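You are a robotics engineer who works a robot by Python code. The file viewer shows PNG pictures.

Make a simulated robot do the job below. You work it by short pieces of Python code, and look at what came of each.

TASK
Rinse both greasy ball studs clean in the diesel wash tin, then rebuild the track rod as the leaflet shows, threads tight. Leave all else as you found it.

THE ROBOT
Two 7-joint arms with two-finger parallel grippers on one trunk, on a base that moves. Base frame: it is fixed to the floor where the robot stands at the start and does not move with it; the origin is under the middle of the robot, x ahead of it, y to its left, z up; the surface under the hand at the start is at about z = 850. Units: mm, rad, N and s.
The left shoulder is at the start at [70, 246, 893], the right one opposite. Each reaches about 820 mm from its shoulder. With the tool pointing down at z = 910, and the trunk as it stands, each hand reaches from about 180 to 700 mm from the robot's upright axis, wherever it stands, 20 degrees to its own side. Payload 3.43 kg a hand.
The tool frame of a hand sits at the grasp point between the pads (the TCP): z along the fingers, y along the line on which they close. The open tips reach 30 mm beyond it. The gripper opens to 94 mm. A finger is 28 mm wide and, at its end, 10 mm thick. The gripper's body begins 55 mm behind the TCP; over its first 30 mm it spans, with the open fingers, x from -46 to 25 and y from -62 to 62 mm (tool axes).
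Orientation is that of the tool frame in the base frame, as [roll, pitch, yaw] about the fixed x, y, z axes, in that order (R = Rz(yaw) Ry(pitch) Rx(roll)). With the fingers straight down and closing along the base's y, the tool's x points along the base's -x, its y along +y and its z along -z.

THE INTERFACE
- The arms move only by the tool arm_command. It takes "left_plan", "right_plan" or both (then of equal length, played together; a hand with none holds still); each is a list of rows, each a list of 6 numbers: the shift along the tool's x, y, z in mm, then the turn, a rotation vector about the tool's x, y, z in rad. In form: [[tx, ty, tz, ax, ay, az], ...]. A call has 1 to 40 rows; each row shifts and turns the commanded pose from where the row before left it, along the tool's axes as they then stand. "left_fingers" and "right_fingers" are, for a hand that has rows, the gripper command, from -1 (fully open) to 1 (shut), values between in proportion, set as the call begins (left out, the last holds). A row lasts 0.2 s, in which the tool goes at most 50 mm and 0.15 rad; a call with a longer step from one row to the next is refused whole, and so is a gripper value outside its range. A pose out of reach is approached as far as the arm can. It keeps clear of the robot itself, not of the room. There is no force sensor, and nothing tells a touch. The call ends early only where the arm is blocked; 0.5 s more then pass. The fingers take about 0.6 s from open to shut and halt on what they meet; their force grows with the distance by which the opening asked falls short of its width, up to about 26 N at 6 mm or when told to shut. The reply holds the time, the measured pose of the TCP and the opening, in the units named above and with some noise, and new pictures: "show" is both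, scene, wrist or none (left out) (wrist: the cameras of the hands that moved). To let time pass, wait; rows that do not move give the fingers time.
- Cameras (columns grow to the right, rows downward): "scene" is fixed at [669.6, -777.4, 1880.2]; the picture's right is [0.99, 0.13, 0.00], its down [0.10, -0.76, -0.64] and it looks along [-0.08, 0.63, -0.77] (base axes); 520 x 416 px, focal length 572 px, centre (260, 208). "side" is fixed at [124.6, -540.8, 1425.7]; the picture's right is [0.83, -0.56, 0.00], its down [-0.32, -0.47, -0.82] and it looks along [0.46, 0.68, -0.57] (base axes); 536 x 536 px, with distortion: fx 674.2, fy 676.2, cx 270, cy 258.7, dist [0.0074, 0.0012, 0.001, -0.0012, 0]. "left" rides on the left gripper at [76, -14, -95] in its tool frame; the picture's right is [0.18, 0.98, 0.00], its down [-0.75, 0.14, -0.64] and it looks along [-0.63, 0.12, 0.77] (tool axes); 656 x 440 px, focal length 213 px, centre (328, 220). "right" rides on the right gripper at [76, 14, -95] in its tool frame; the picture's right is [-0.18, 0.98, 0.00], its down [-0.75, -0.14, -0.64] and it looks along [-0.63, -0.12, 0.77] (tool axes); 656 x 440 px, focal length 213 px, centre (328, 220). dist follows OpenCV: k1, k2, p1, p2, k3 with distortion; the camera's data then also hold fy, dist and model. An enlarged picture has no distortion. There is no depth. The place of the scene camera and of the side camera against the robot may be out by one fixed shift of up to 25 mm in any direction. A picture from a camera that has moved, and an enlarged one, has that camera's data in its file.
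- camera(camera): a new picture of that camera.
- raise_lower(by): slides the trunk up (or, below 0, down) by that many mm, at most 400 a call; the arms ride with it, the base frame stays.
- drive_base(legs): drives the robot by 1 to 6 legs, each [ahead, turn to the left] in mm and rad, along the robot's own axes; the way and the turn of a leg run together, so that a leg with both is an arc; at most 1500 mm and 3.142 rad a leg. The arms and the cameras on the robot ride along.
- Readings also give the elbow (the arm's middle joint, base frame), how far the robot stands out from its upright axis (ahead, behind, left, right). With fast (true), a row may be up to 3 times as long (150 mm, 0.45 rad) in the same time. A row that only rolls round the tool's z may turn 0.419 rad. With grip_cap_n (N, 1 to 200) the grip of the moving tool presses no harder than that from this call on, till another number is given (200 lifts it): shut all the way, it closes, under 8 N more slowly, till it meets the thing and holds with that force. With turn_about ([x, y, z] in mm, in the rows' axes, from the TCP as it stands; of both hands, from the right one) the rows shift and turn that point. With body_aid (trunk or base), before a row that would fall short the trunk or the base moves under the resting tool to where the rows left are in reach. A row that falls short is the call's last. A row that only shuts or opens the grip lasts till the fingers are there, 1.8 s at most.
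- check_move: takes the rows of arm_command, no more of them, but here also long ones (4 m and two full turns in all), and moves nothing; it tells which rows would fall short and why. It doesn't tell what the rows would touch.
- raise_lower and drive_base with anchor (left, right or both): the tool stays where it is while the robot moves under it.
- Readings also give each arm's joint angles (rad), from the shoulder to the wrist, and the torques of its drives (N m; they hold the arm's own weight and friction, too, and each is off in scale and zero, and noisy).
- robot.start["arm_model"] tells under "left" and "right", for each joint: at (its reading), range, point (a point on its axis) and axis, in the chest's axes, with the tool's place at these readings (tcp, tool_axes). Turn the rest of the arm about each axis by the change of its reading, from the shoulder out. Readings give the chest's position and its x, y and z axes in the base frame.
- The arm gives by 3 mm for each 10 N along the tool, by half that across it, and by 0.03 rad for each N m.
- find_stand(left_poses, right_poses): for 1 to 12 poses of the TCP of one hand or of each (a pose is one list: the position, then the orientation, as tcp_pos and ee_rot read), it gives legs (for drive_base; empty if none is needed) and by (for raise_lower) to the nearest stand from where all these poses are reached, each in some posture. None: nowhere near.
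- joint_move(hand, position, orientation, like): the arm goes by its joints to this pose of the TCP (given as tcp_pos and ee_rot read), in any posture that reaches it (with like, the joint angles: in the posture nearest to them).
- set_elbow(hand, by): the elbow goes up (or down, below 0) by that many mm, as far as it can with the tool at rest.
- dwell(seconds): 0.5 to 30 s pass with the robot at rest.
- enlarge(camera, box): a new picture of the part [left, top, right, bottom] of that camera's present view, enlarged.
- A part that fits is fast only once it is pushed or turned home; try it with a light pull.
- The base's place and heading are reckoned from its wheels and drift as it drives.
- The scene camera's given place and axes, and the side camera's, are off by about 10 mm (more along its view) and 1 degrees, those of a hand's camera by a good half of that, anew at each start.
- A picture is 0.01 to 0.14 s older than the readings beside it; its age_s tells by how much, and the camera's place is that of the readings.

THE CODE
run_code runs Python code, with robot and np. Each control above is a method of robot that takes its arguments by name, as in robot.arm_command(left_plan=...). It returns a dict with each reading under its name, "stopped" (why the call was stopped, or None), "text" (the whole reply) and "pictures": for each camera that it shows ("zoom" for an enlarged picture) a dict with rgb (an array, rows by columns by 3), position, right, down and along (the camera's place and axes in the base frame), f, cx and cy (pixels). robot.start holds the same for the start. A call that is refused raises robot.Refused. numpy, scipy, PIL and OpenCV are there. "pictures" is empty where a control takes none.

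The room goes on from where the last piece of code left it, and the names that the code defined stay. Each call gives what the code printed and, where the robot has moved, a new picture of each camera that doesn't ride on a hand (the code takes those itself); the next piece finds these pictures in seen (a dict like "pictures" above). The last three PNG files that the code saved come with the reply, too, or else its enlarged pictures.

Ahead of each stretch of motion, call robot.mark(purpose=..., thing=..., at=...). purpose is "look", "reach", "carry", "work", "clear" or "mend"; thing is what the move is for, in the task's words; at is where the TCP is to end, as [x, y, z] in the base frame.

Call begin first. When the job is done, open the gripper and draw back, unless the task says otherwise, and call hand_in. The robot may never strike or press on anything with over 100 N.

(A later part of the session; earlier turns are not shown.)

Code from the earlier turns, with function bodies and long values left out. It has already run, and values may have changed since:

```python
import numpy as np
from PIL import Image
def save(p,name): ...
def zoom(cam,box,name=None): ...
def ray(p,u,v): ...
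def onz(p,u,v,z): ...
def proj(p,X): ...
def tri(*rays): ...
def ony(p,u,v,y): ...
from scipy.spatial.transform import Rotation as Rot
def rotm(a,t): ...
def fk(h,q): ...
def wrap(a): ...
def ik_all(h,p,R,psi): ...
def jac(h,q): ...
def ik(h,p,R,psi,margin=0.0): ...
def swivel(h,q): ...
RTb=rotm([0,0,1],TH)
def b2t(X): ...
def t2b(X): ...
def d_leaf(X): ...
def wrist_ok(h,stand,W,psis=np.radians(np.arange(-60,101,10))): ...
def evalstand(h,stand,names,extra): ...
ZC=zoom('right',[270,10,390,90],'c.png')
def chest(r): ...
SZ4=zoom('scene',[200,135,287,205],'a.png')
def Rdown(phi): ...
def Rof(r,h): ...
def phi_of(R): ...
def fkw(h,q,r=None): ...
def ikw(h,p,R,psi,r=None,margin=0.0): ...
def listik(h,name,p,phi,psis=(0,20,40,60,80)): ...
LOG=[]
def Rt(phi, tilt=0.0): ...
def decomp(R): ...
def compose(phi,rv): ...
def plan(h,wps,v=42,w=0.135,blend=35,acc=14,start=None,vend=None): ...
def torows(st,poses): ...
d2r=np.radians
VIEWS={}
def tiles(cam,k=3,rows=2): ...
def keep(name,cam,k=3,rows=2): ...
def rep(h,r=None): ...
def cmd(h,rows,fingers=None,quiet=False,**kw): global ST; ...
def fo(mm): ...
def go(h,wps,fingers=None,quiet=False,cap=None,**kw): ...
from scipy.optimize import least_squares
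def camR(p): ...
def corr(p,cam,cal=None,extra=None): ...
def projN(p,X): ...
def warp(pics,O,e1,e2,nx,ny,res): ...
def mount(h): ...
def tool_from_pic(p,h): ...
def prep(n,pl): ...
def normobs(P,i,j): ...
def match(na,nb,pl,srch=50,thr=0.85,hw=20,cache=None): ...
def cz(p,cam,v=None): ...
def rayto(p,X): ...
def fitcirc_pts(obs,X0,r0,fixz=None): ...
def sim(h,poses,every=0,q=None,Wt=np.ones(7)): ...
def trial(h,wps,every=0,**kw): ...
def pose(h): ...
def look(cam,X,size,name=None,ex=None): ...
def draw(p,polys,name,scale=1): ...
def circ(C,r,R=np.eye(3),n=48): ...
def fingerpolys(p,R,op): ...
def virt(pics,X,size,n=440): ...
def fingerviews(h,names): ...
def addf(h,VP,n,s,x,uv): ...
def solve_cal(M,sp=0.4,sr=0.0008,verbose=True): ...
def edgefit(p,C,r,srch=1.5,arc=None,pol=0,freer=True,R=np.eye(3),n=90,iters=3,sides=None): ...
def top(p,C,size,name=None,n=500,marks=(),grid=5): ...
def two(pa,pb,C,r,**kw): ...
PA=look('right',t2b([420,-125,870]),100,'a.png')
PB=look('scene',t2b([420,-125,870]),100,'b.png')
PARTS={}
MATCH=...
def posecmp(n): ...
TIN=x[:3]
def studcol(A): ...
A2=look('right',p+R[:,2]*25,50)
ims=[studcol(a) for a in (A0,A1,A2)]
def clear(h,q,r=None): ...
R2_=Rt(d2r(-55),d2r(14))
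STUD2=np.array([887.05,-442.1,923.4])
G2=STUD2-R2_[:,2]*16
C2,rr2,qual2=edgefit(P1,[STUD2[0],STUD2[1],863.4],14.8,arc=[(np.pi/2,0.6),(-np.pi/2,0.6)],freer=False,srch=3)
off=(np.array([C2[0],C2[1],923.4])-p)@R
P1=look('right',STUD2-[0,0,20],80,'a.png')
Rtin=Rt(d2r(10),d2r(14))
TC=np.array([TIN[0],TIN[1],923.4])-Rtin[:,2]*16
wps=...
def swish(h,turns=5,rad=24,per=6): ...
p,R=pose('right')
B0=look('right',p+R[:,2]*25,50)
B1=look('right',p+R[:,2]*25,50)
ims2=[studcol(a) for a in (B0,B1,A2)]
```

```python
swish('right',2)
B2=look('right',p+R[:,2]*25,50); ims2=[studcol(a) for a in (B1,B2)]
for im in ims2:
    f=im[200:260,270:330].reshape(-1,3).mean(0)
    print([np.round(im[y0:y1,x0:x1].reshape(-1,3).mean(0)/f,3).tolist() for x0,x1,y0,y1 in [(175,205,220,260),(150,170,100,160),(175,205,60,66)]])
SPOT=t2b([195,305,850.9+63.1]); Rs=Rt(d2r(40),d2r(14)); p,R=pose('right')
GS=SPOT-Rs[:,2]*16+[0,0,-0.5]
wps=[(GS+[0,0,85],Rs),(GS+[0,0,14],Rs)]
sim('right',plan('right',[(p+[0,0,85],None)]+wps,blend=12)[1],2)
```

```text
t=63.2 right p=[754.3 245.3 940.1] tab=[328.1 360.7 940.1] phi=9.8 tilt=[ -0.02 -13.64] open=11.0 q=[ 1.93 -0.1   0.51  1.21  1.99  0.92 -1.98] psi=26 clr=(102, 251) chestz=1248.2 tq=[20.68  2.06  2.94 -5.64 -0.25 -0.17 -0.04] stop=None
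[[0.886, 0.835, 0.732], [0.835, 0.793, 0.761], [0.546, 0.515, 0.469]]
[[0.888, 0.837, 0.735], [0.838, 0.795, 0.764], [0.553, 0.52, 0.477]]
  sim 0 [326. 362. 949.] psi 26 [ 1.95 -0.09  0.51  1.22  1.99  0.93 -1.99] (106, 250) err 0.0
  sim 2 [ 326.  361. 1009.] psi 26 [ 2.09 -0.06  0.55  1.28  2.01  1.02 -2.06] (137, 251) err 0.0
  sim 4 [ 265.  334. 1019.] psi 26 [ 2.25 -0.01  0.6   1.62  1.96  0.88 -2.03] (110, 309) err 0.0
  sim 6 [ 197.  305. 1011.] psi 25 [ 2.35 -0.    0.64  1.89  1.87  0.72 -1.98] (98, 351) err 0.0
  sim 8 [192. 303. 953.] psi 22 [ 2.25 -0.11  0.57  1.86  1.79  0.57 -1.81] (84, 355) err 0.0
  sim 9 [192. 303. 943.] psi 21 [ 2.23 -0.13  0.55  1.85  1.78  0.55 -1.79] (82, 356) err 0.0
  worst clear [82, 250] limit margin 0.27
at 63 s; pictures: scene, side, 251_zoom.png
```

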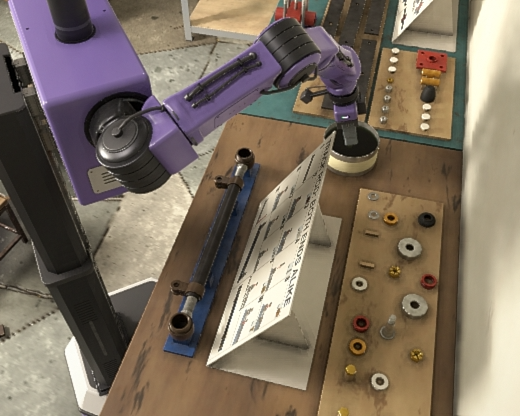

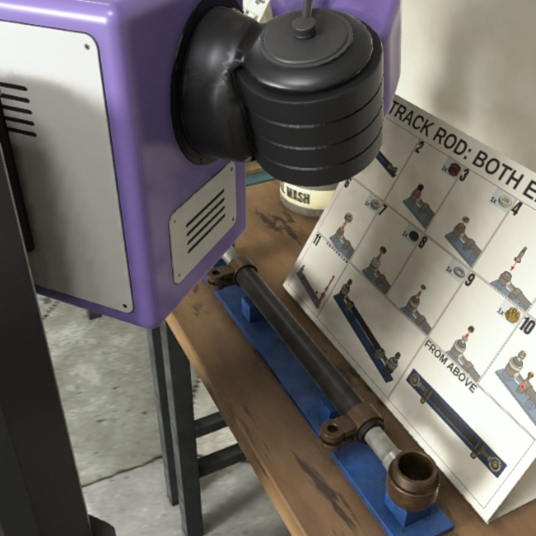

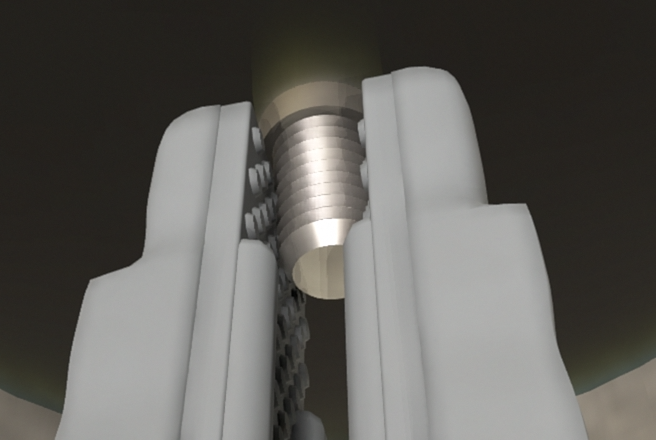

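```python
SPOT=t2b([180,320,850.9+63.1]); GS=SPOT-Rs[:,2]*16+[0,0,-0.3]
robot.mark(purpose='carry',thing='second rinsed ball stud to the bench beside the left socket',at=GS.tolist())
r=go('right',[(p+[0,0,85],None)],v=30)
ST=robot.dwell(seconds=1.0)
r=go('right',[(GS+[0,0,88],Rs),(GS+[0,0,10],Rs)],blend=12,vend=9)
p,R=pose('right'); print(p,GS); V=keep('r7','right'); save(V['full'],'a.png'); P2=look('scene',SPOT-[0,0,30],100,'b.png'); P1=look('right',SPOT-[0,0,20],90,'c.png')
```

```text
t=65.4 right p=[ 753.7  244.7 1024.7] tab=[ 327.5  360.  1024.7] phi=9.8 tilt=[ -0.02 -13.75] open=11.0 q=[ 2.12 -0.05  0.56  1.29  2.02  1.05 -2.08] psi=26 clr=(137, 250) chestz=1247.7 tq=[19.19  2.55  3.46 -6.41 -0.15 -0.04 -0.1 ] stop=None
t=69.0 right p=[598.6 220.8 939. ] tab=[176.2 318.4 939. ] phi=40.3 tilt=[ -0.03 -13.92] open=11.0 q=[ 2.21 -0.19  0.57  1.8   1.83  0.56 -1.79] psi=21 clr=(101, 367) chestz=1248.4 tq=[15.43  3.51  2.92 -3.35 -0.16 -0.15 -0.01] stop=None
[597.92 218.9  937.57] [599.32 219.79 929.22]
at 69 s; pictures: scene, side, a.png, b.png, c.png
```

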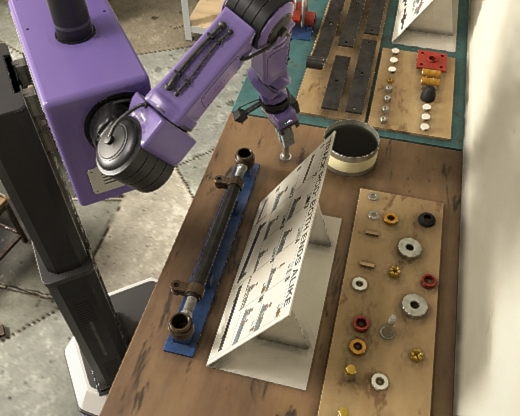

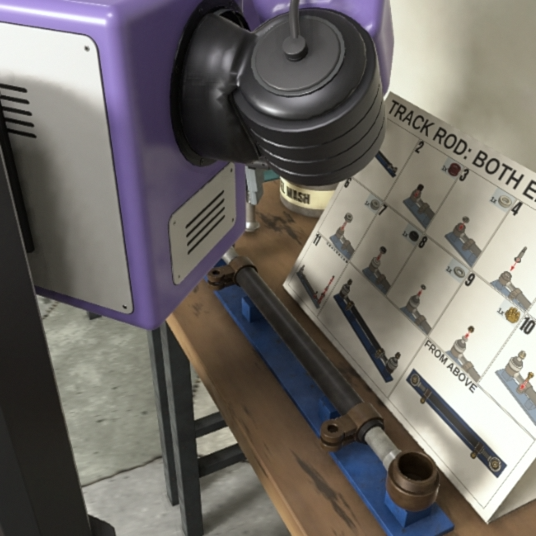

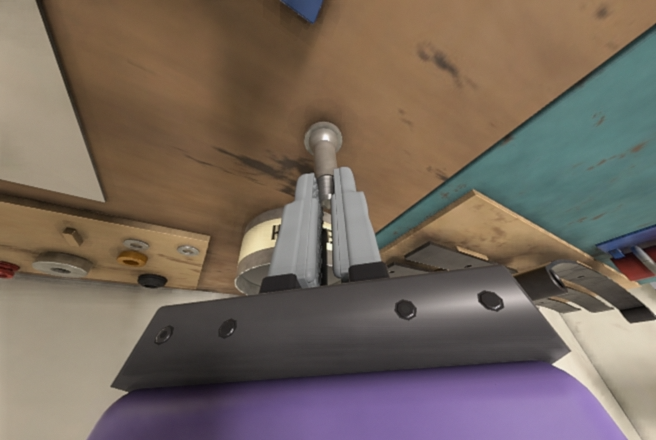

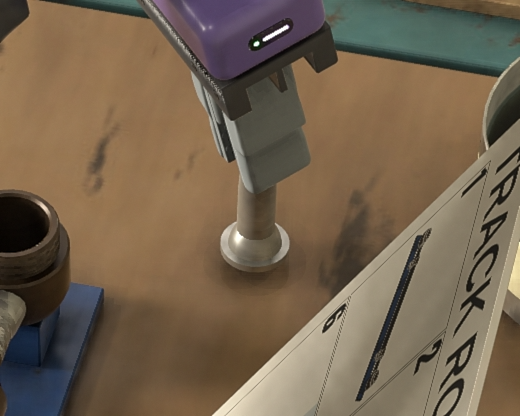

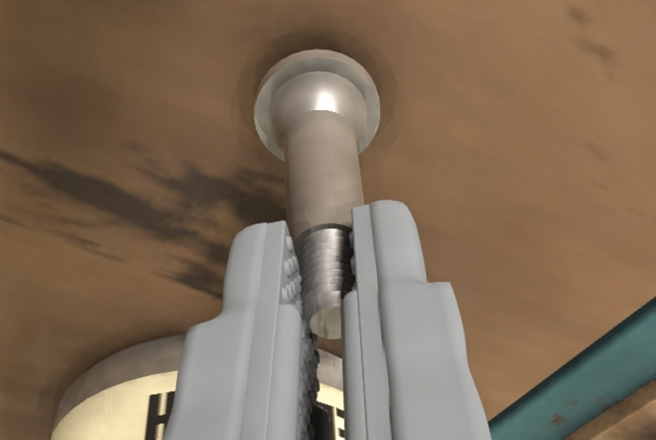

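```python
X,e=tri(ray(P1,317,107),ray(P2,255,243));print(X,e); a=two(P1,P2,X,14.8,arc=[(1.6,0.5),(-1.6,0.5)]);print(a)
dz=float(np.clip(a[0][2]-3.0-851.0,7.5,10.5)); print(dz)
p,R=pose('right')
r=go('right',[(p-[0,0,dz],None)],v=8,acc=5)
robot.mark(purpose='clear',thing='second rinsed ball stud',at=(p+[0,0,60]).tolist())
r=cmd('right',[[0,0,0,0,0,0]],fingers=fo(48))
P1=look('right',SPOT-[0,0,20],90,'a.png')
cache={}
for a,b in [('r7','r1'),('r7','r2'),('r7','s1'),('r5','r1'),('r5','r2'),('r5','r7'),('r6','r1'),('r6','r2'),('r6','r3')]:
    m=match(a,b,'tab',cache=cache,srch=12,thr=0.8); MATCH+=m; print(a,b,len(m))
e,X=solve_cal(MATCH,sp=1.0,sr=0.003)
```

```text
[600.1  220.96 861.63] [2.0, 2.0]
(array([600.7 , 220.98, 862.94]), np.float64(14.41), [1.1, 1.1], 0.93, 0.93)
8.935008182529032
t=69.8 right p=[598.1 219.5 931.8] tab=[175.9 317.1 931.8] phi=40.3 tilt=[ -0.03 -13.98] open=11.0 q=[ 2.2  -0.2   0.56  1.8   1.81  0.54 -1.76] psi=20 clr=(100, 369) chestz=1248.5 tq=[15.    3.41  2.06 -2.77 -0.09 -0.14 -0.09] stop=None
t=70.6 right p=[597.1 219.5 929.8] tab=[174.9 317.  929.8] phi=40.3 tilt=[ -0.03 -13.98] open=47.6 q=[ 2.19 -0.21  0.56  1.8   1.81  0.54 -1.76] psi=20 clr=(100, 369) chestz=1248.4 tq=[14.99  4.36  2.79 -3.82 -0.09 -0.02 -0.09] stop=None
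r7 r1 19
r7 r2 1
r7 s1 8
r5 r1 23
r5 r2 41
r5 r7 2
r6 r1 8
r6 r2 4
r6 r3 2
left [-1.73  2.32 -0.77 -3.29 17.66 -5.73] +- [1.39 1.61 1.57 3.07 3.08 3.13]
right [-0.52 -2.8   7.27 -7.44  0.59 16.98] +- [0.22 0.24 0.78 1.35 1.47 1.29]
scene [-14.58  11.47  -8.73   2.75   5.06   8.98] +- [1.27 0.93 1.43 0.51 1.06 1.13]
side [-12.44   8.5  -13.13   4.97   8.61  -2.47] +- [1.22 0.98 1.13 0.71 1.27 0.94]
   l1 [ 0.13 -0.03  0.13  0.86  0.37  1.42]
   r1 [ 0.16 -1.05 -1.55 -0.08  1.65 -0.74]
   r2 [ 0.32  0.02  0.25  0.48 -0.21  0.17]
   r3 [-0.3   0.33  0.43  4.76 -1.17  0.25]
   r4 [ 0.5   0.9  -1.31 -5.87  1.91  0.48]
   r5 [-1.02  0.13  0.84  0.3  -0.34 -0.32]
   r6 [-0.26 -0.68 -0.16  0.48 -1.22 -2.14]
   r7 [ 0.56  0.44  1.31  0.53 -0.1   0.25]
finger [-0.33  0.85] rms 0.14357839647773787 planes [850.51 860.01  -5.08 -16.5    0.65] +- [0.94 0.93 0.69 1.3  0.79] median err 0.08747553463916859
at 71 s; pictures: scene, side, a.png
```

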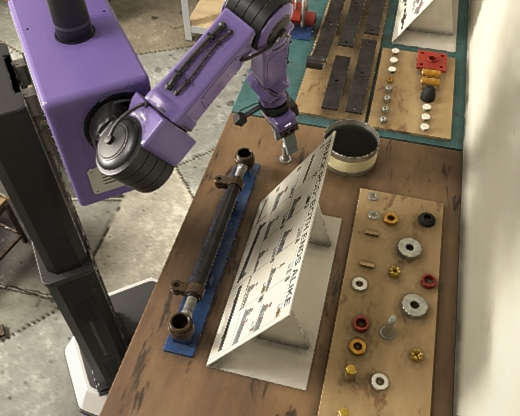

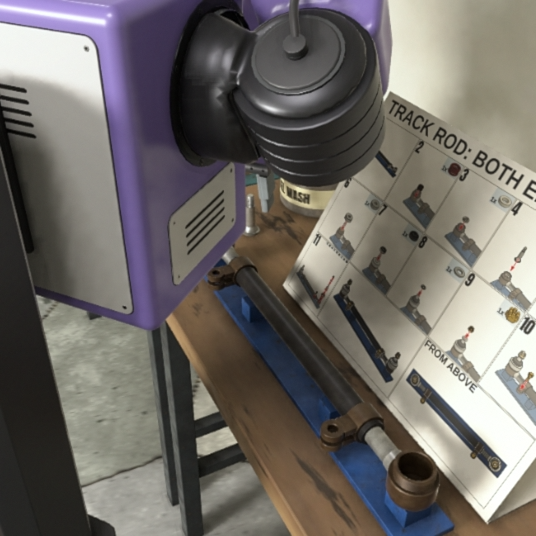

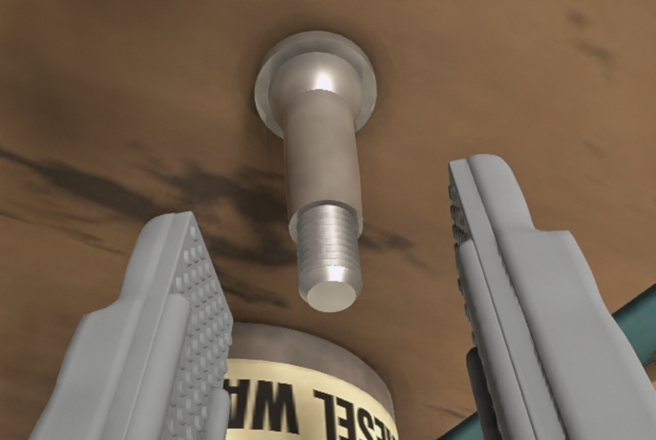

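```python
def chain(log,p,R):
    out=[]
    for h,rows,f,r in log:
        for row in rows:
            p=p+R@np.array(row[:3]); R=R@Rot.from_rotvec(row[3:]).as_matrix()
        out.append((p,R,r))
    return out
p0,R0r=tool_from_pic(VIEWS['r1']['full'],'right')
def resid(x):
    o=chain(LOG,p0+x[:3],Rot.from_rotvec(x[3:]*1e-3).as_matrix()@R0r)
    return np.array([np.r_[r['right_tcp_pos']-p,1e3*Rot.from_matrix(Rof(r,'right')@R.T).as_rotvec()] for p,R,r in o])
s=least_squares(lambda x:resid(x).ravel(),np.zeros(6)); print(s.x); E=resid(s.x)
o=chain(LOG,p0+s.x[:3],Rot.from_rotvec(s.x[3:]*1e-3).as_matrix()@R0r)
for e,(p,R,r) in zip(E,o):
    b,Rb,_=fkw('right',r['right_joint angles'],r); print(r['t'],e,'| fk',b-p,1e3*Rot.from_matrix(Rb@R.T).as_rotvec())
for n in ['r2','r3','r4','r5','r6','r7']:
    v=VIEWS[n]; k=max(i for i,(p,R,r) in enumerate(o) if r['t']<=v['st']['t']); a,Ra=tool_from_pic(v['tiles'][0],'right')
    Re=Rot.from_rotvec(v['ex'][3:]).as_matrix(); cp=np.array(v['tiles'][0]['position']); a2=cp+v['ex'][:3]+Re@(a-cp)
    print(n,'pic-cmd',a-o[k][0],1e3*Rot.from_matrix(Ra@o[k][1].T).as_rotvec(),' BA-cmd',a2-o[k][0],1e3*Rot.from_matrix(Re@Ra@o[k][1].T).as_rotvec())
```

```text
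[ 0.18 -1.98 -0.12  3.66  0.49 -0.85]
11.6 [ 1.15 -0.32 -0.14 -2.21 -1.49  0.88] | fk [-1.3  -0.1  -0.62] [-1.48 -1.1  -1.45]
16.0 [ 0.69  1.8   0.27 -3.52  0.34  1.72] | fk [0.63 2.54 0.73] [-3.92  0.92  1.63]
17.4 [ 0.16  0.73  1.58 -3.52  0.34  1.72] | fk [0.52 0.64 1.62] [-3.94  0.83  2.15]
17.9 [-0.07 -0.08  2.18 -4.43 -0.05  1.72] | fk [0.69 0.74 1.9 ] [-4.84 -1.24  0.78]
22.0 [-0.61 -0.07 -2.17 -0.37 -0.79  0.3 ] | fk [-0.05  1.09 -0.75] [0.45 0.51 2.14]
28.9 [ 0.79  0.03  0.03 -0.37 -0.79  0.3 ] | fk [1.06 0.74 2.18] [ 0.3  -0.68  2.97]
33.4 [-0.91 -0.47 -2.27 -0.37 -0.79  0.3 ] | fk [-1.03  1.04 -3.71] [-0.91  2.71  2.04]
34.7 [-1.37  0.6  -1.82 -0.37 -0.79  0.3 ] | fk [-1.03  1.44 -2.13] [0.81 1.74 2.97]
39.6 [-0.1  -0.45  0.14  4.13 -1.8   2.54] | fk [-0.95 -0.7  -1.07] [1.15 0.9  0.25]
40.6 [ 0.1  -0.98 -0.11  3.34  0.04  2.54] | fk [-0.22 -0.96 -0.78] [ 1.39  2.04 -0.8 ]
41.2 [ 0.2  -0.98 -0.21  4.13 -1.8   2.54] | fk [ 0.76 -0.26 -0.23] [ 2.93 -1.49  0.62]
43.6 [-0.52  0.29 -0.07  1.35 -1.53  0.11] | fk [-0.8   0.35 -0.64] [ 1.    0.21 -1.42]
45.0 [ 0.5  -0.63 -0.21  2.35 -3.53 -3.7 ] | fk [ 0.12 -0.51 -0.29] [ 0.63 -1.57 -1.5 ]
45.8 [ 1.26 -0.33 -0.61  2.35 -3.53 -3.7 ] | fk [ 0.71 -0.47 -0.88] [ 1.45 -1.77 -2.79]
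51.0 [ 0.19  0.14 -0.21 -0.46  1.02 -4.19] | fk [-0.92  0.14 -0.85] [ 0.53  3.33 -2.03]
59.7 [-0.11 -0.56  0.29  1.48  1.14 -3.71] | fk [-1.37 -0.15  0.03] [ 0.38  1.17 -2.  ]
63.2 [ 0.89 -0.26  0.39 -0.57  3.02 -4.19] | fk [-1.56  0.56 -0.41] [ 0.91  2.88 -1.39]
65.4 [ 0.58 -0.86 -0.01 -0.46  1.02 -4.19] | fk [-1.07 -0.4  -1.43] [-0.2   3.29 -2.03]
69.0 [-0.24  1.67  0.5  -0.75  3.72  2.6 ] | fk [0.03 1.98 1.29] [-0.09  5.79 -0.45]
69.8 [-0.79  0.37  2.24 -0.19  2.88  2.6 ] | fk [-0.87  2.14  2.5 ] [2.12 4.67 0.65]
70.6 [-1.79  0.37  0.24 -0.19  2.88  2.6 ] | fk [-1.58  1.89  0.93] [0.82 3.75 3.52]
r2 pic-cmd [-1.1  -0.38 -0.79] [-1.13 -0.14 -2.7 ]  BA-cmd [-0.75 -0.3  -0.53] [-0.64 -0.35 -2.52]
r3 pic-cmd [ 1.51  1.67 -0.05] [-5.03  1.12  1.64]  BA-cmd [1.34 2.45 0.05] [-0.27 -0.05  1.9 ]
r4 pic-cmd [1.   0.85 0.07] [-4.49 -1.5   1.21]  BA-cmd [ 1.35  1.2  -0.82] [-10.36   0.42   1.7 ]
r5 pic-cmd [-0.66  0.03 -3.48] [-0.45  1.23  1.74]  BA-cmd [-1.66  0.17 -2.62] [-0.15  0.89  1.43]
r6 pic-cmd [-0.19  1.72 -0.88] [ 1.27 -0.15 -1.1 ]  BA-cmd [-0.56  1.   -1.04] [ 1.75 -1.38 -3.24]
r7 pic-cmd [-0.92 -0.23 -0.93] [0.65 5.73 0.48]  BA-cmd [-0.37  0.27  0.41] [1.18 5.63 0.73]
at 71 s; pictures: none, as the robot has not moved
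```

```python
a=cz(ZC,'right','r1'); b=look('scene',t2b([88,250,915]),60,'a.png')
X,e=tri(ray(a,416,340),ray(cz(SZ4,'scene'),266,107)); print('sockL',X,b2t(X),e)
for r0,arc in [(16.3,[(np.pi,1.5)]),(20,[(0,1.2)])]: print(two(a,b,X,r0,arc=arc,srch=2))
SOCKL=two(a,b,X,16.3,arc=[(np.pi,1.5)],srch=2)[0]
X,e=tri(ray(a,286,124),ray(cz(SZ4,'scene'),117,261)); print('clampL',X,b2t(X),e); CLAMPL=X
sR=look('scene',t2b([88,-221,915]),60); dR=look('side',t2b([88,-215,905]),60,'b.png'); dC=look('side',t2b([55,-125,900]),60,'c.png'); sC=look('scene',t2b([55,-125,900]),60)
```

```text
sockL [506.35 160.8  922.56] [ 91.46 248.23 922.56] [0.9, 0.9]
(array([504.72, 159.71, 924.91]), np.float64(17.79), [0.9, 0.9], 0.43, 0.33)
(array([504.62, 159.98, 926.56]), np.float64(16.8), [0.5, 0.5], 0.71, 0.62)
clampL [458.45  85.62 907.45] [ 52.52 168.03 907.45] [0.1, 0.1]
at 71 s; pictures: a.png, b.png, c.png
```

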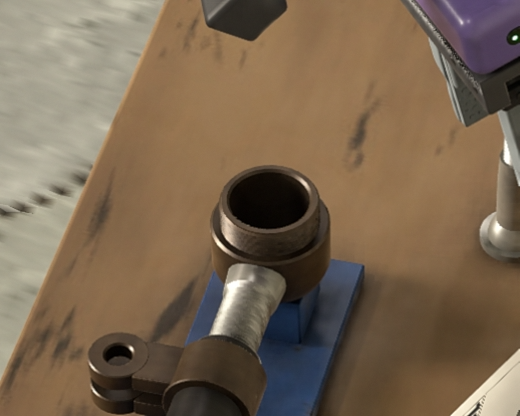

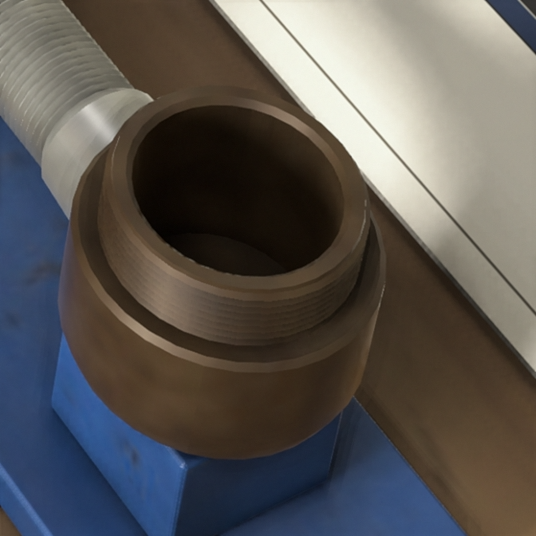

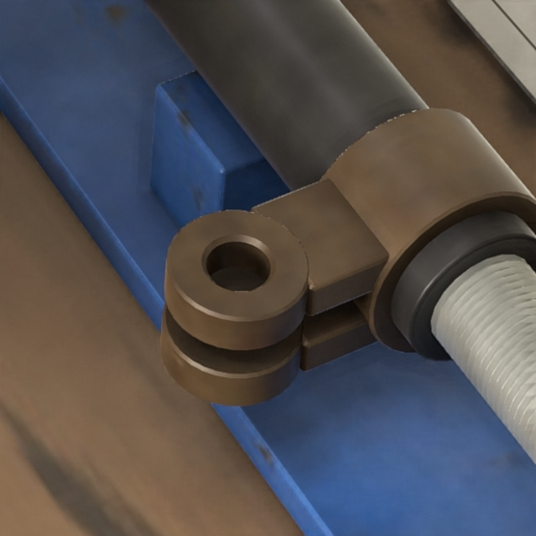

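```python
u,v=proj(sR,t2b([88,-215,923])); im=np.hstack([sR['rgb'],sC['rgb']]); Image.fromarray(im).save('b.png')
for z in (921,923,925):
    x,e=fitcirc_pts([(dR,[(238,106),(343,200),(132,178),(245,276),(160,238),(315,140)])],[450,-300,z],16,fixz=z); print(z,'bore',x,e)
    x2,e=fitcirc_pts([(dR,[(238,87),(369,200),(105,180),(300,103)])],[450,-300,z],20,fixz=z-1); print(z,'outer',x2,e)
x,e=fitcirc_pts([(dR,[(238,106),(343,200),(132,178),(245,276),(160,238),(315,140)])],[450,-300,923],16,fixz=923)
C=np.r_[x[:2],923]
a=two(dR,sR,C,16,arc=[(np.pi,1.2)],srch=2);print(a,b2t(a[0])); C=a[0]
polys=[(circ(C,16),(0,255,0)),(circ(C,17),(0,255,0)),(circ(C-[0,0,1],20),(255,255,0)),(circ(C-[0,0,12],20),(255,255,0)),(circ(C-[0,0,13],24),(0,255,255)),(circ(C-[0,0,32],16),(255,0,255))]
draw(dR,polys,'a.png',2)
Cc=onz(dC,238,265,907); a=two(dC,sC,Cc,5,arc=[(np.pi,1.2)],srch=2);print(a,b2t(a[0])); print(edgefit(dC,a[0],11,arc=[(0,1.0)],srch=2))
```

```text
921 bore [ 446.07 -293.23  921.     16.04] 0.34475374504782863
921 outer [ 446.84 -292.54  921.     19.96] 0.5328072287832555
923 bore [ 444.73 -294.23  923.     15.97] 0.34338899481821983
923 outer [ 445.49 -293.54  923.     19.88] 0.5307021540420891
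925 bore [ 443.38 -295.24  925.     15.91] 0.3420242262362887
925 outer [ 444.14 -294.55  925.     19.81] 0.5285970778689126
(array([ 446.2 , -293.29,  920.68]), np.float64(15.84), [0.2, 0.2], 1.0, 0.94) [  83.9  -209.77  920.68]
(array([ 419.23, -207.12,  907.32]), np.float64(5.51), [0.1, 0.1], 0.91, 0.97) [  47.2  -127.28  907.32]
(array([ 419.8 , -206.77,  907.32]), np.float64(11.747156786152384), 0.7857142857142857)
at 71 s; pictures: b.png, a.png
```

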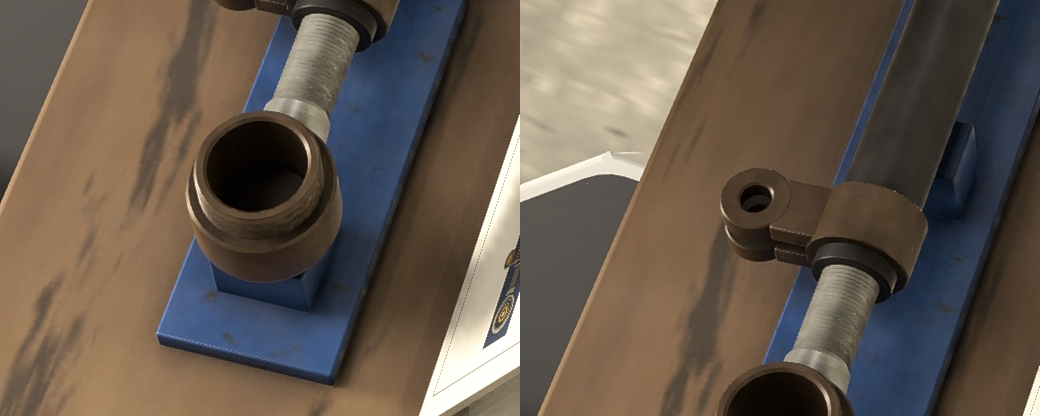

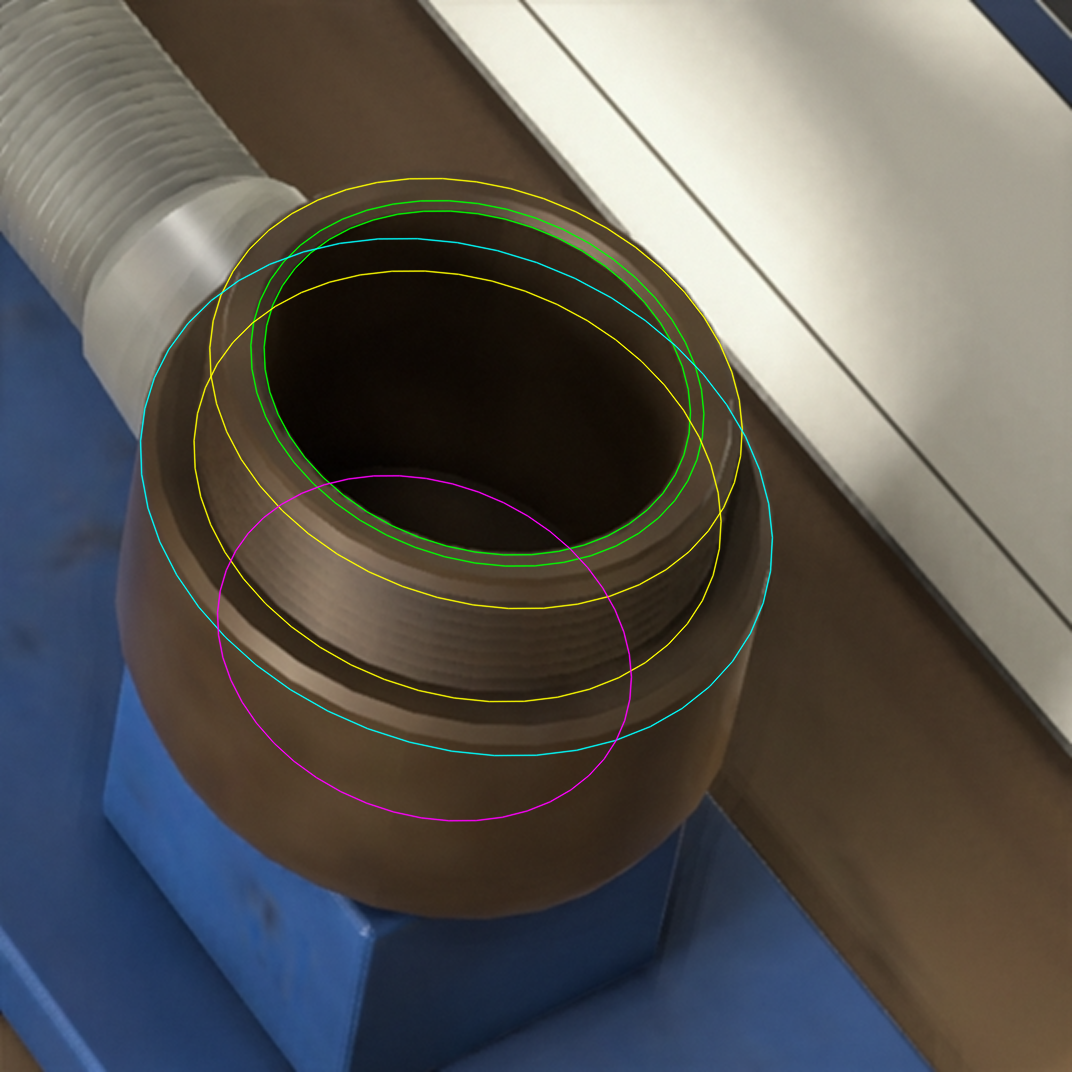

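```python
SOCKR=C.copy(); CLAMPR=a[0].copy()
def pose(h):
    pc=robot.camera(camera=h)['pictures'][h]; a,Ra=tool_from_pic(pc,h); b=np.array(ST[h+'_tcp_pos']); c,Rc,_=fkw(h,ST[h+'_joint angles'])
    Rm=Rot.from_matrix([Ra,Rof(ST,h),Rc]).mean().as_matrix()
    return (a+b+c)/3,Rm
SP2=PARTS['sp2']; p,R=pose('right'); Rp=Rt(d2r(-48))
wps=[(p+[0,0,62],None),(t2b([330,275,1020]),Rt(d2r(0))),(t2b([425,190,1025]),Rt(d2r(-25))),(np.r_[SP2[:2],990]+RTb@[5,15,0],Rp),(np.r_[SP2[:2],925],Rp)]
trial('right',wps+[(np.r_[SP2[:2],898],Rp)],3,blend=15)
```

```text
sim 0 [175. 317. 939.] psi 20 [ 2.22 -0.19  0.57  1.81  1.82  0.55 -1.78] (100, 368) err 0.0
  sim 3 [214. 307. 999.] psi 26 [ 2.29 -0.01  0.62  1.8   1.96  0.78 -1.99] (93, 342) err 0.0
  sim 6 [ 295.  285. 1014.] psi 30 [ 2.22  0.15  0.56  1.61  2.1   0.99 -2.09] (64, 266) err 0.0
  sim 9 [ 379.  231. 1023.] psi 30 [ 2.22  0.3   0.44  1.5   2.16  1.08 -2.04] (53, 172) err 0.0
  sim 12 [ 425.  130. 1018.] psi 30 [ 2.33  0.5   0.26  1.62  2.15  1.02 -1.9 ] (28, 126) err 0.0
  sim 15 [ 424.    9. 1003.] psi 31 [ 2.56  0.69 -0.04  1.84  2.08  0.9  -1.82] (34, 127) err 0.0
  sim 18 [421. -99. 966.] psi 30 [ 2.71  0.83 -0.36  1.89  2.04  0.78 -1.83] (53, 126) err 0.0
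  sim 21 [ 418. -108.  898.] psi 28 [ 2.47  0.91 -0.27  1.82  1.99  0.63 -1.74] (51, 129) err 0.0
  worst clear [28, 124] limit margin 0.21
  22 rows; every row is in reach
at 71 s; pictures: scene, side
```

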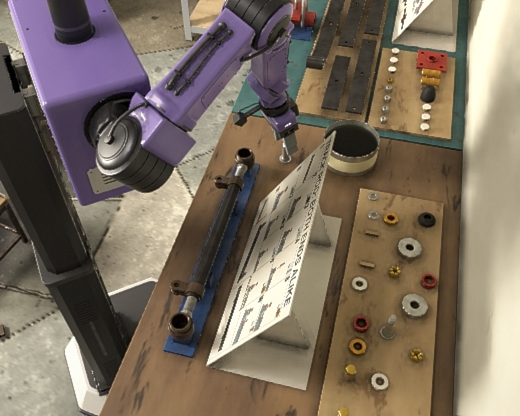

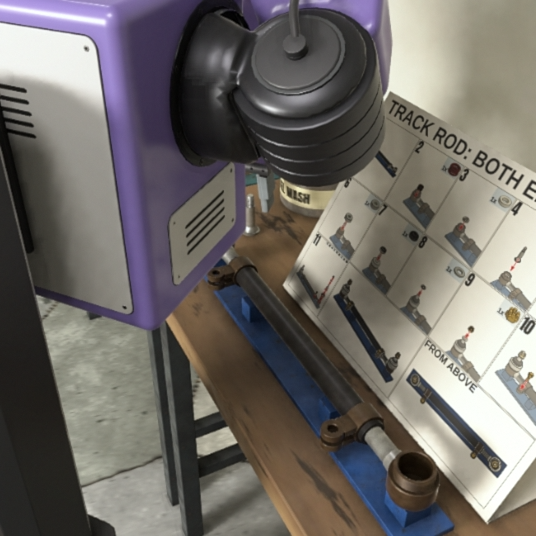

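```python
robot.mark(purpose='reach',thing='red spring for the left end',at=[SP2[0],SP2[1],898.5])
wps=[(p+[0,0,62],None),(t2b([335,280,1020]),Rt(d2r(-15))),(t2b([440,190,1025]),Rt(d2r(-48))),(np.r_[SP2[:2],990]+RTb@[5,15,0],Rp),(np.r_[SP2[:2],918],Rp)]
r=go('right',wps,blend=15,fingers=fo(44),vend=10)
def meas(h,C,r,arc,size=70,srch=2.5,name=None,freer=False,pol=0):
    P=look(h,C,size); p,R=tool_from_pic(P['raw'],h); C2,r2,q=edgefit(P,C,r,arc=arc,srch=srch,freer=freer,pol=pol)
    if name: draw(P,[(circ(C2,r2),(0,255,255))]+fingerpolys(p,R,ST[h+'_opening']),name)
    return C2,r2,q,(C2-p)@R,P
C,rr,q,off,P1=meas('right',SP2,10.96,[(np.pi,1.5)],name='a.png',freer=True); print(C,rr,q,off)
print(edgefit(P1,C,15.15,arc=[(0,1.5)]), pose('right')[0])
P2=look('scene',SP2,80,'b.png')
```

```text
t=76.1 right p=[ 789.4 -231.5  919.7] tab=[ 417.7 -108.9  919.7] phi=-48.0 tilt=[ 0.15 -0.  ] open=43.4 q=[ 2.57  0.89 -0.32  1.85  2.    0.67 -1.77] psi=29 clr=(58, 128) chestz=1248.3 tq=[10.85 -9.32  3.21 -2.47 -0.03 -0.04 -0.03] stop=None
[ 789.23 -229.41  873.84] 10.72800333221914 0.8571428571428571 [ 2.19  1.01 45.02]
(array([ 789.26, -229.74,  873.84]), np.float64(15.032319673948754), 0.9047619047619048) [ 789.7  -231.34  919.56]
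at 76 s; pictures: scene, side, a.png, b.png
```

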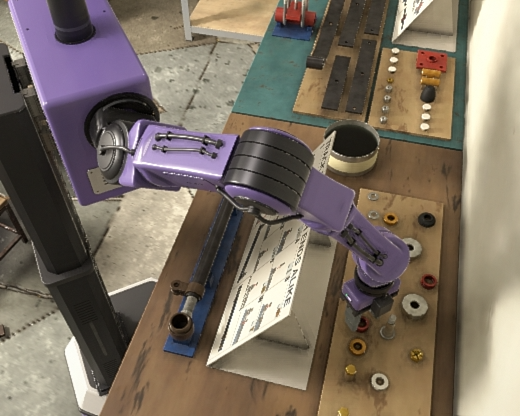

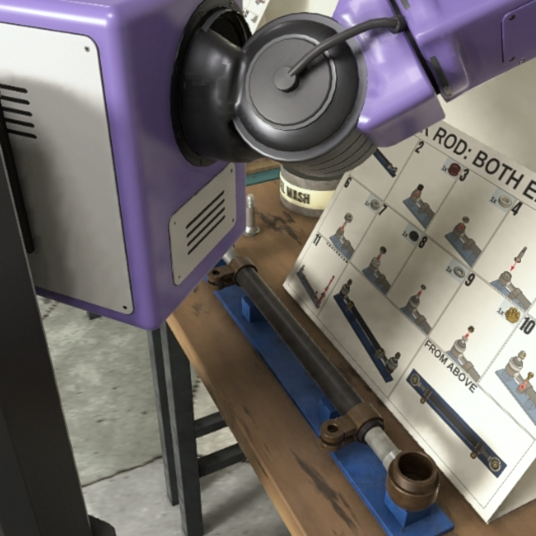

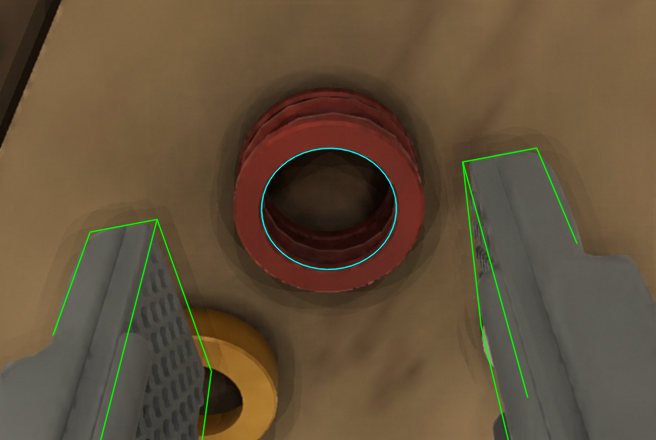

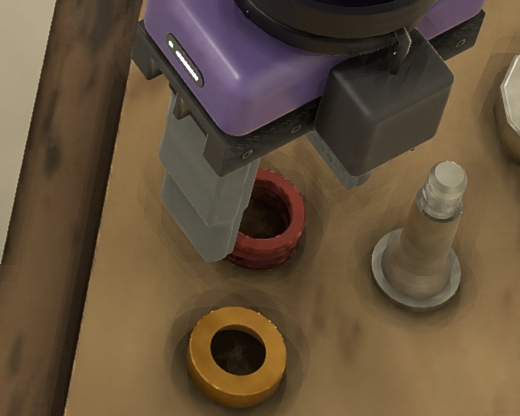

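```python
ZB_=860.2; ZT_=850.6
def height(P,C,r,ztop,zbot=ZB_,w=1.1):
    for it in range(3):
        a=edgefit(P,[C[0],C[1],ztop],r,arc=[(0,1.55)],srch=1.5)
        b=edgefit(P,[a[0][0],a[0][1],zbot],a[1],arc=[(np.pi,w)],srch=1.5,freer=False)
        o,d=rayto(P,a[0]); t=(b[0][:2]-o[:2])@d[:2]/(d[:2]@d[:2]); C=o+d*t; r=a[1]*t/np.linalg.norm(a[0]-o); ztop=C[2]
    return C,round(r,2),round(ztop-zbot,2),round(a[2],2),round(b[2],2)
print('spring',height(P1,C,15,872.5))
pa=cz(PA['raw'],'right','r3'); pb=cz(PB['raw'],'scene')
for P in (pa,pb): print('spring',height(P,SP2,15,872.5),'orange',height(P,PARTS['or2'],15.2,869))
for n,X,z in [('wh2',[824.5,-345,867],867),('wh1',t2b([404,-9,867]),867),('w2',[818,57,863],863),('sp1',[929,-114.5,872],872)]:
    P=look('scene',X,60); v=top(P,X,60); Image.fromarray(v).save(n+'.png')
```

```text
spring (array([ 789.8 , -230.79,  871.54]), np.float64(15.35), np.float64(11.34), 0.91, 0.42)
spring (array([ 789.57, -230.83,  871.4 ]), np.float64(15.41), np.float64(11.2), 0.86, 0.55) orange (array([ 784.07, -279.58,  868.72]), np.float64(15.38), np.float64(8.52), 0.95, 0.81)
spring (array([ 789.5 , -230.73,  874.4 ]), np.float64(15.04), np.float64(14.2), 0.73, 0.84) orange (array([ 783.85, -279.81,  869.48]), np.float64(15.3), np.float64(9.28), 0.93, 0.58)
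at 76 s; pictures: wh1.png, w2.png, sp1.png
```

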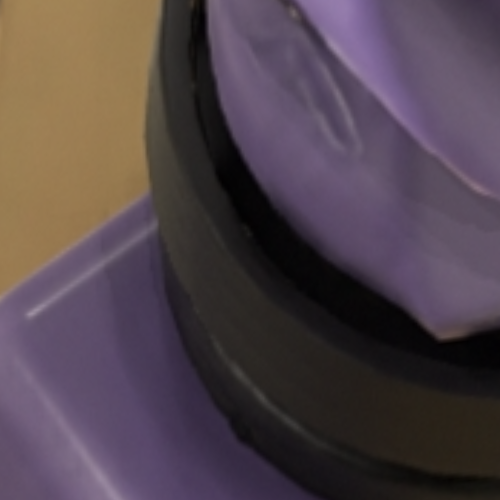

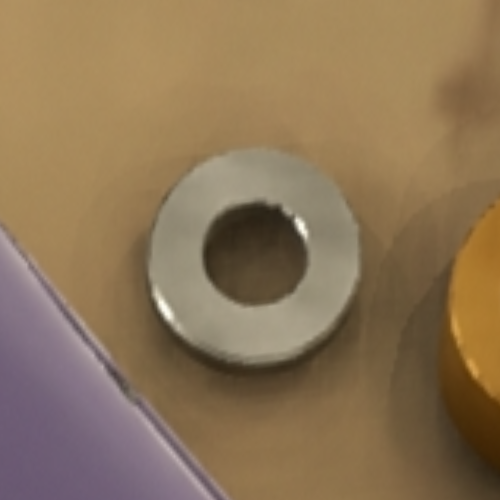

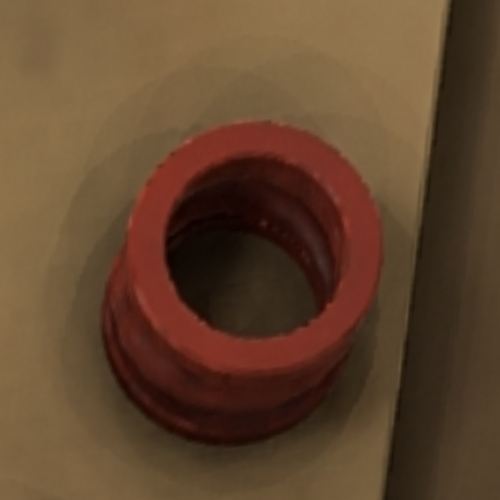

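```python
def rel(h,d,fingers=None,dphi=0.0,v=14,acc=7,quiet=False,cap=None):
    p,R=pose(h); return go(h,[(p+np.array(d,float),rotm([0,0,1],dphi)@R)],fingers=fingers,v=v,acc=acc,start=(p,R),quiet=quiet,cap=cap)
pp,Rr=tool_from_pic(P1['raw'],'right'); d=np.array([789.8,-230.8,0])-pp; d[2]=898.2-pose('right')[0][2]; print(d)
rel('right',d)
C,rr,q,off,P1=meas('right',[789.6,-230.8,871.5],15.33,[(0,1.5)],name='a.png',freer=True); print(C,rr,q,off,pose('right')[0])
```

```text
[  0.1    1.06 -21.36]
t=77.2 right p=[ 789.3 -230.7  897.5] tab=[ 417.5 -108.2  897.5] phi=-48.0 tilt=[ 0.15 -0.  ] open=43.4 q=[ 2.48  0.92 -0.27  1.82  1.97  0.64 -1.73] psi=28 clr=(50, 129) chestz=1248.3 tq=[10.75 -8.63  3.96 -2.61  0.01 -0.17 -0.01] stop=None
[ 789.3  -232.22  871.5 ] 14.955142238163436 0.9285714285714286 [-0.22  0.46 24.97] [ 789.08 -230.96  897.42]
at 77 s; pictures: scene, side, a.png
```

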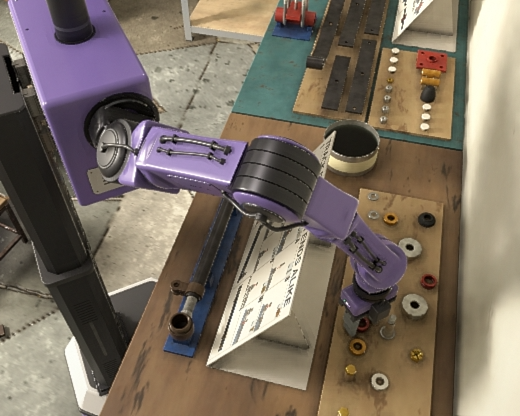

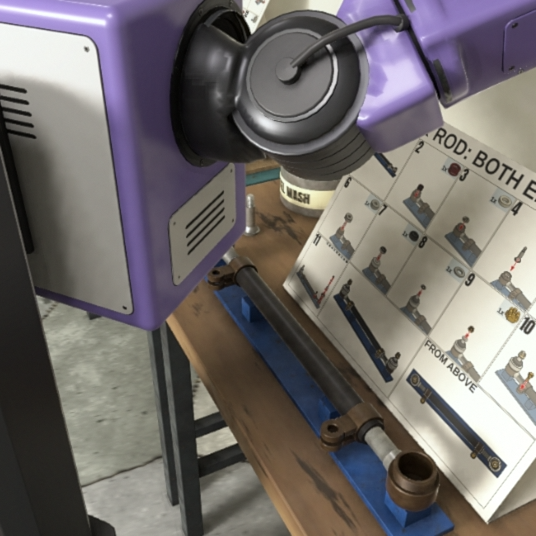

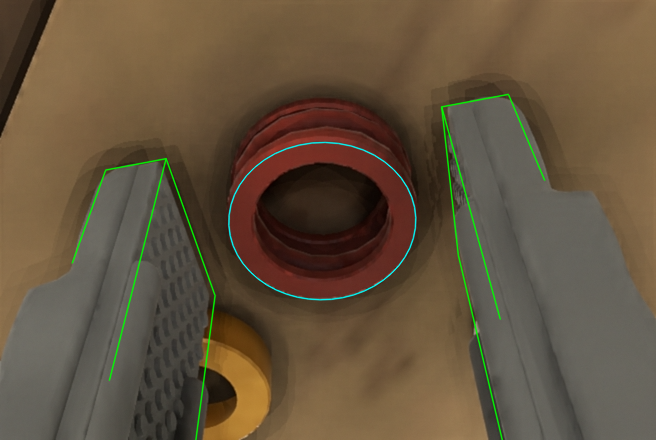

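```python
r=cmd('right',[[0,0,0,0,0,0]],fingers=1)
C,rr,q,off,P1=meas('right',[789.6,-230.8,871.5],15.33,[(0,1.0)],name='a.png'); print(C,rr,q,off,pose('right')[0]); HELD0=P1
SOCKL=np.array([506.6,161.5,921.0])
p,R=pose('right'); Rk=Rt(d2r(-70))
wps=[(p+[0,0,85],None),(t2b([440,190,1025]),Rt(d2r(-55))),(t2b([330,280,1020]),Rt(d2r(-62))),(SOCKL+[0,0,80],Rk),(SOCKL+[0,0,52],Rk)]
trial('right',wps+[(SOCKL+[0,0,31],Rk)],3,blend=15)
```

```text
t=77.8 right p=[ 789.6 -230.7  897.2] tab=[ 417.8 -108.1  897.2] phi=-48.0 tilt=[ 0.15 -0.  ] open=29.0 q=[ 2.48  0.92 -0.27  1.82  1.97  0.64 -1.73] psi=28 clr=(50, 129) chestz=1248.3 tq=[11.07 -8.38  3.68 -2.87  0.    0.05 -0.07] stop=None
[ 788.96 -232.12  871.5 ] 15.33 0.8214285714285714 [ 0.19 -0.02 24.75] [ 789.31 -230.84  897.1 ]
  sim 0 [ 418. -108.  907.] psi 29 [ 2.52  0.91 -0.29  1.83  1.98  0.65 -1.74] (53, 129) err 0.0
  sim 3 [420. -75. 987.] psi 31 [ 2.73  0.79 -0.3   1.91  2.05  0.83 -1.78] (43, 126) err 0.0
  sim 6 [ 429.   47. 1004.] psi 30 [ 2.47  0.62  0.06  1.76  2.14  0.92 -1.6 ] (51, 116) err 0.0
  sim 9 [ 438.  168. 1022.] psi 27 [ 2.25  0.39  0.29  1.46  2.24  1.07 -1.53] (78, 106) err 0.0
  sim 12 [ 359.  256. 1021.] psi 24 [ 2.23  0.17  0.4   1.48  2.31  1.04 -1.22] (58, 184) err 0.0
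  sim 15 [ 242.  269. 1013.] psi 20 [ 2.36  0.03  0.48  1.77  2.38  0.85 -0.82] (72, 299) err 0.0
  sim 18 [ 121.  253. 1003.] psi 15 [ 2.51 -0.14  0.62  2.04  2.48  0.65 -0.42] (114, 402) err 0.0
  sim 21 [ 92. 249. 952.] psi 12 [ 2.43 -0.3   0.61  2.03  2.51  0.48 -0.26] (110, 421) err 0.0
  worst clear [43, 106] limit margin 0.1
  22 rows; every row is in reach
at 78 s; pictures: scene, side, a.png
```

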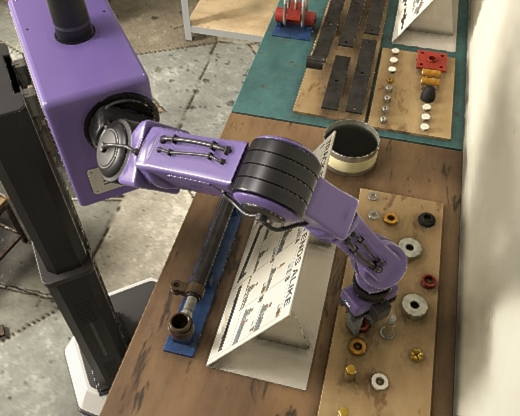

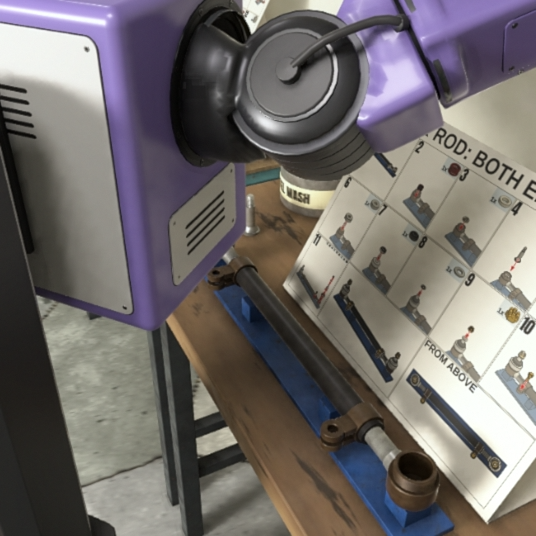

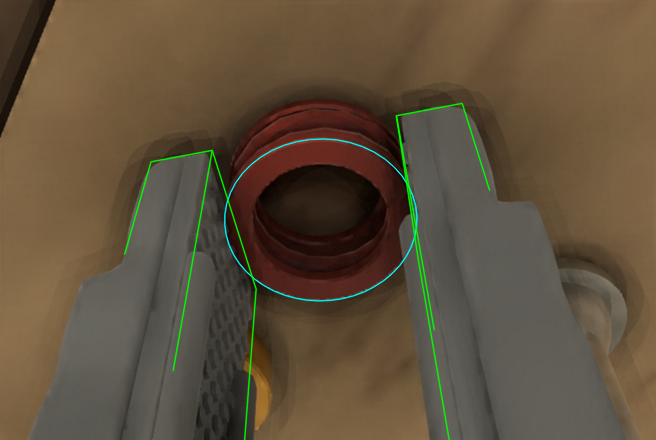

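```python
robot.mark(purpose='carry',thing='red spring into the left socket',at=(SOCKL+[0,0,31]).tolist())
r=go('right',wps,blend=15,vend=10)
V=keep('r8','right'); save(V['full'],'a.png')
P1=look('right',SOCKL+[0,0,10],80,'b.png'); P2=look('scene',SOCKL+[0,0,10],60,'c.png')
```

```text
t=82.8 right p=[506.3 161.3 972.1] tab=[ 91.4 248.7 972.1] phi=-70.2 tilt=[0.09 0.23] open=29.0 q=[ 2.4  -0.17  0.68  2.05  2.26  0.6  -0.13] psi=20 clr=(116, 392) chestz=1248.4 tq=[12.96  4.88  2.74 -3.27  0.09 -0.08 -0.07] stop=None
at 83 s; pictures: scene, side, a.png, b.png, c.png
```

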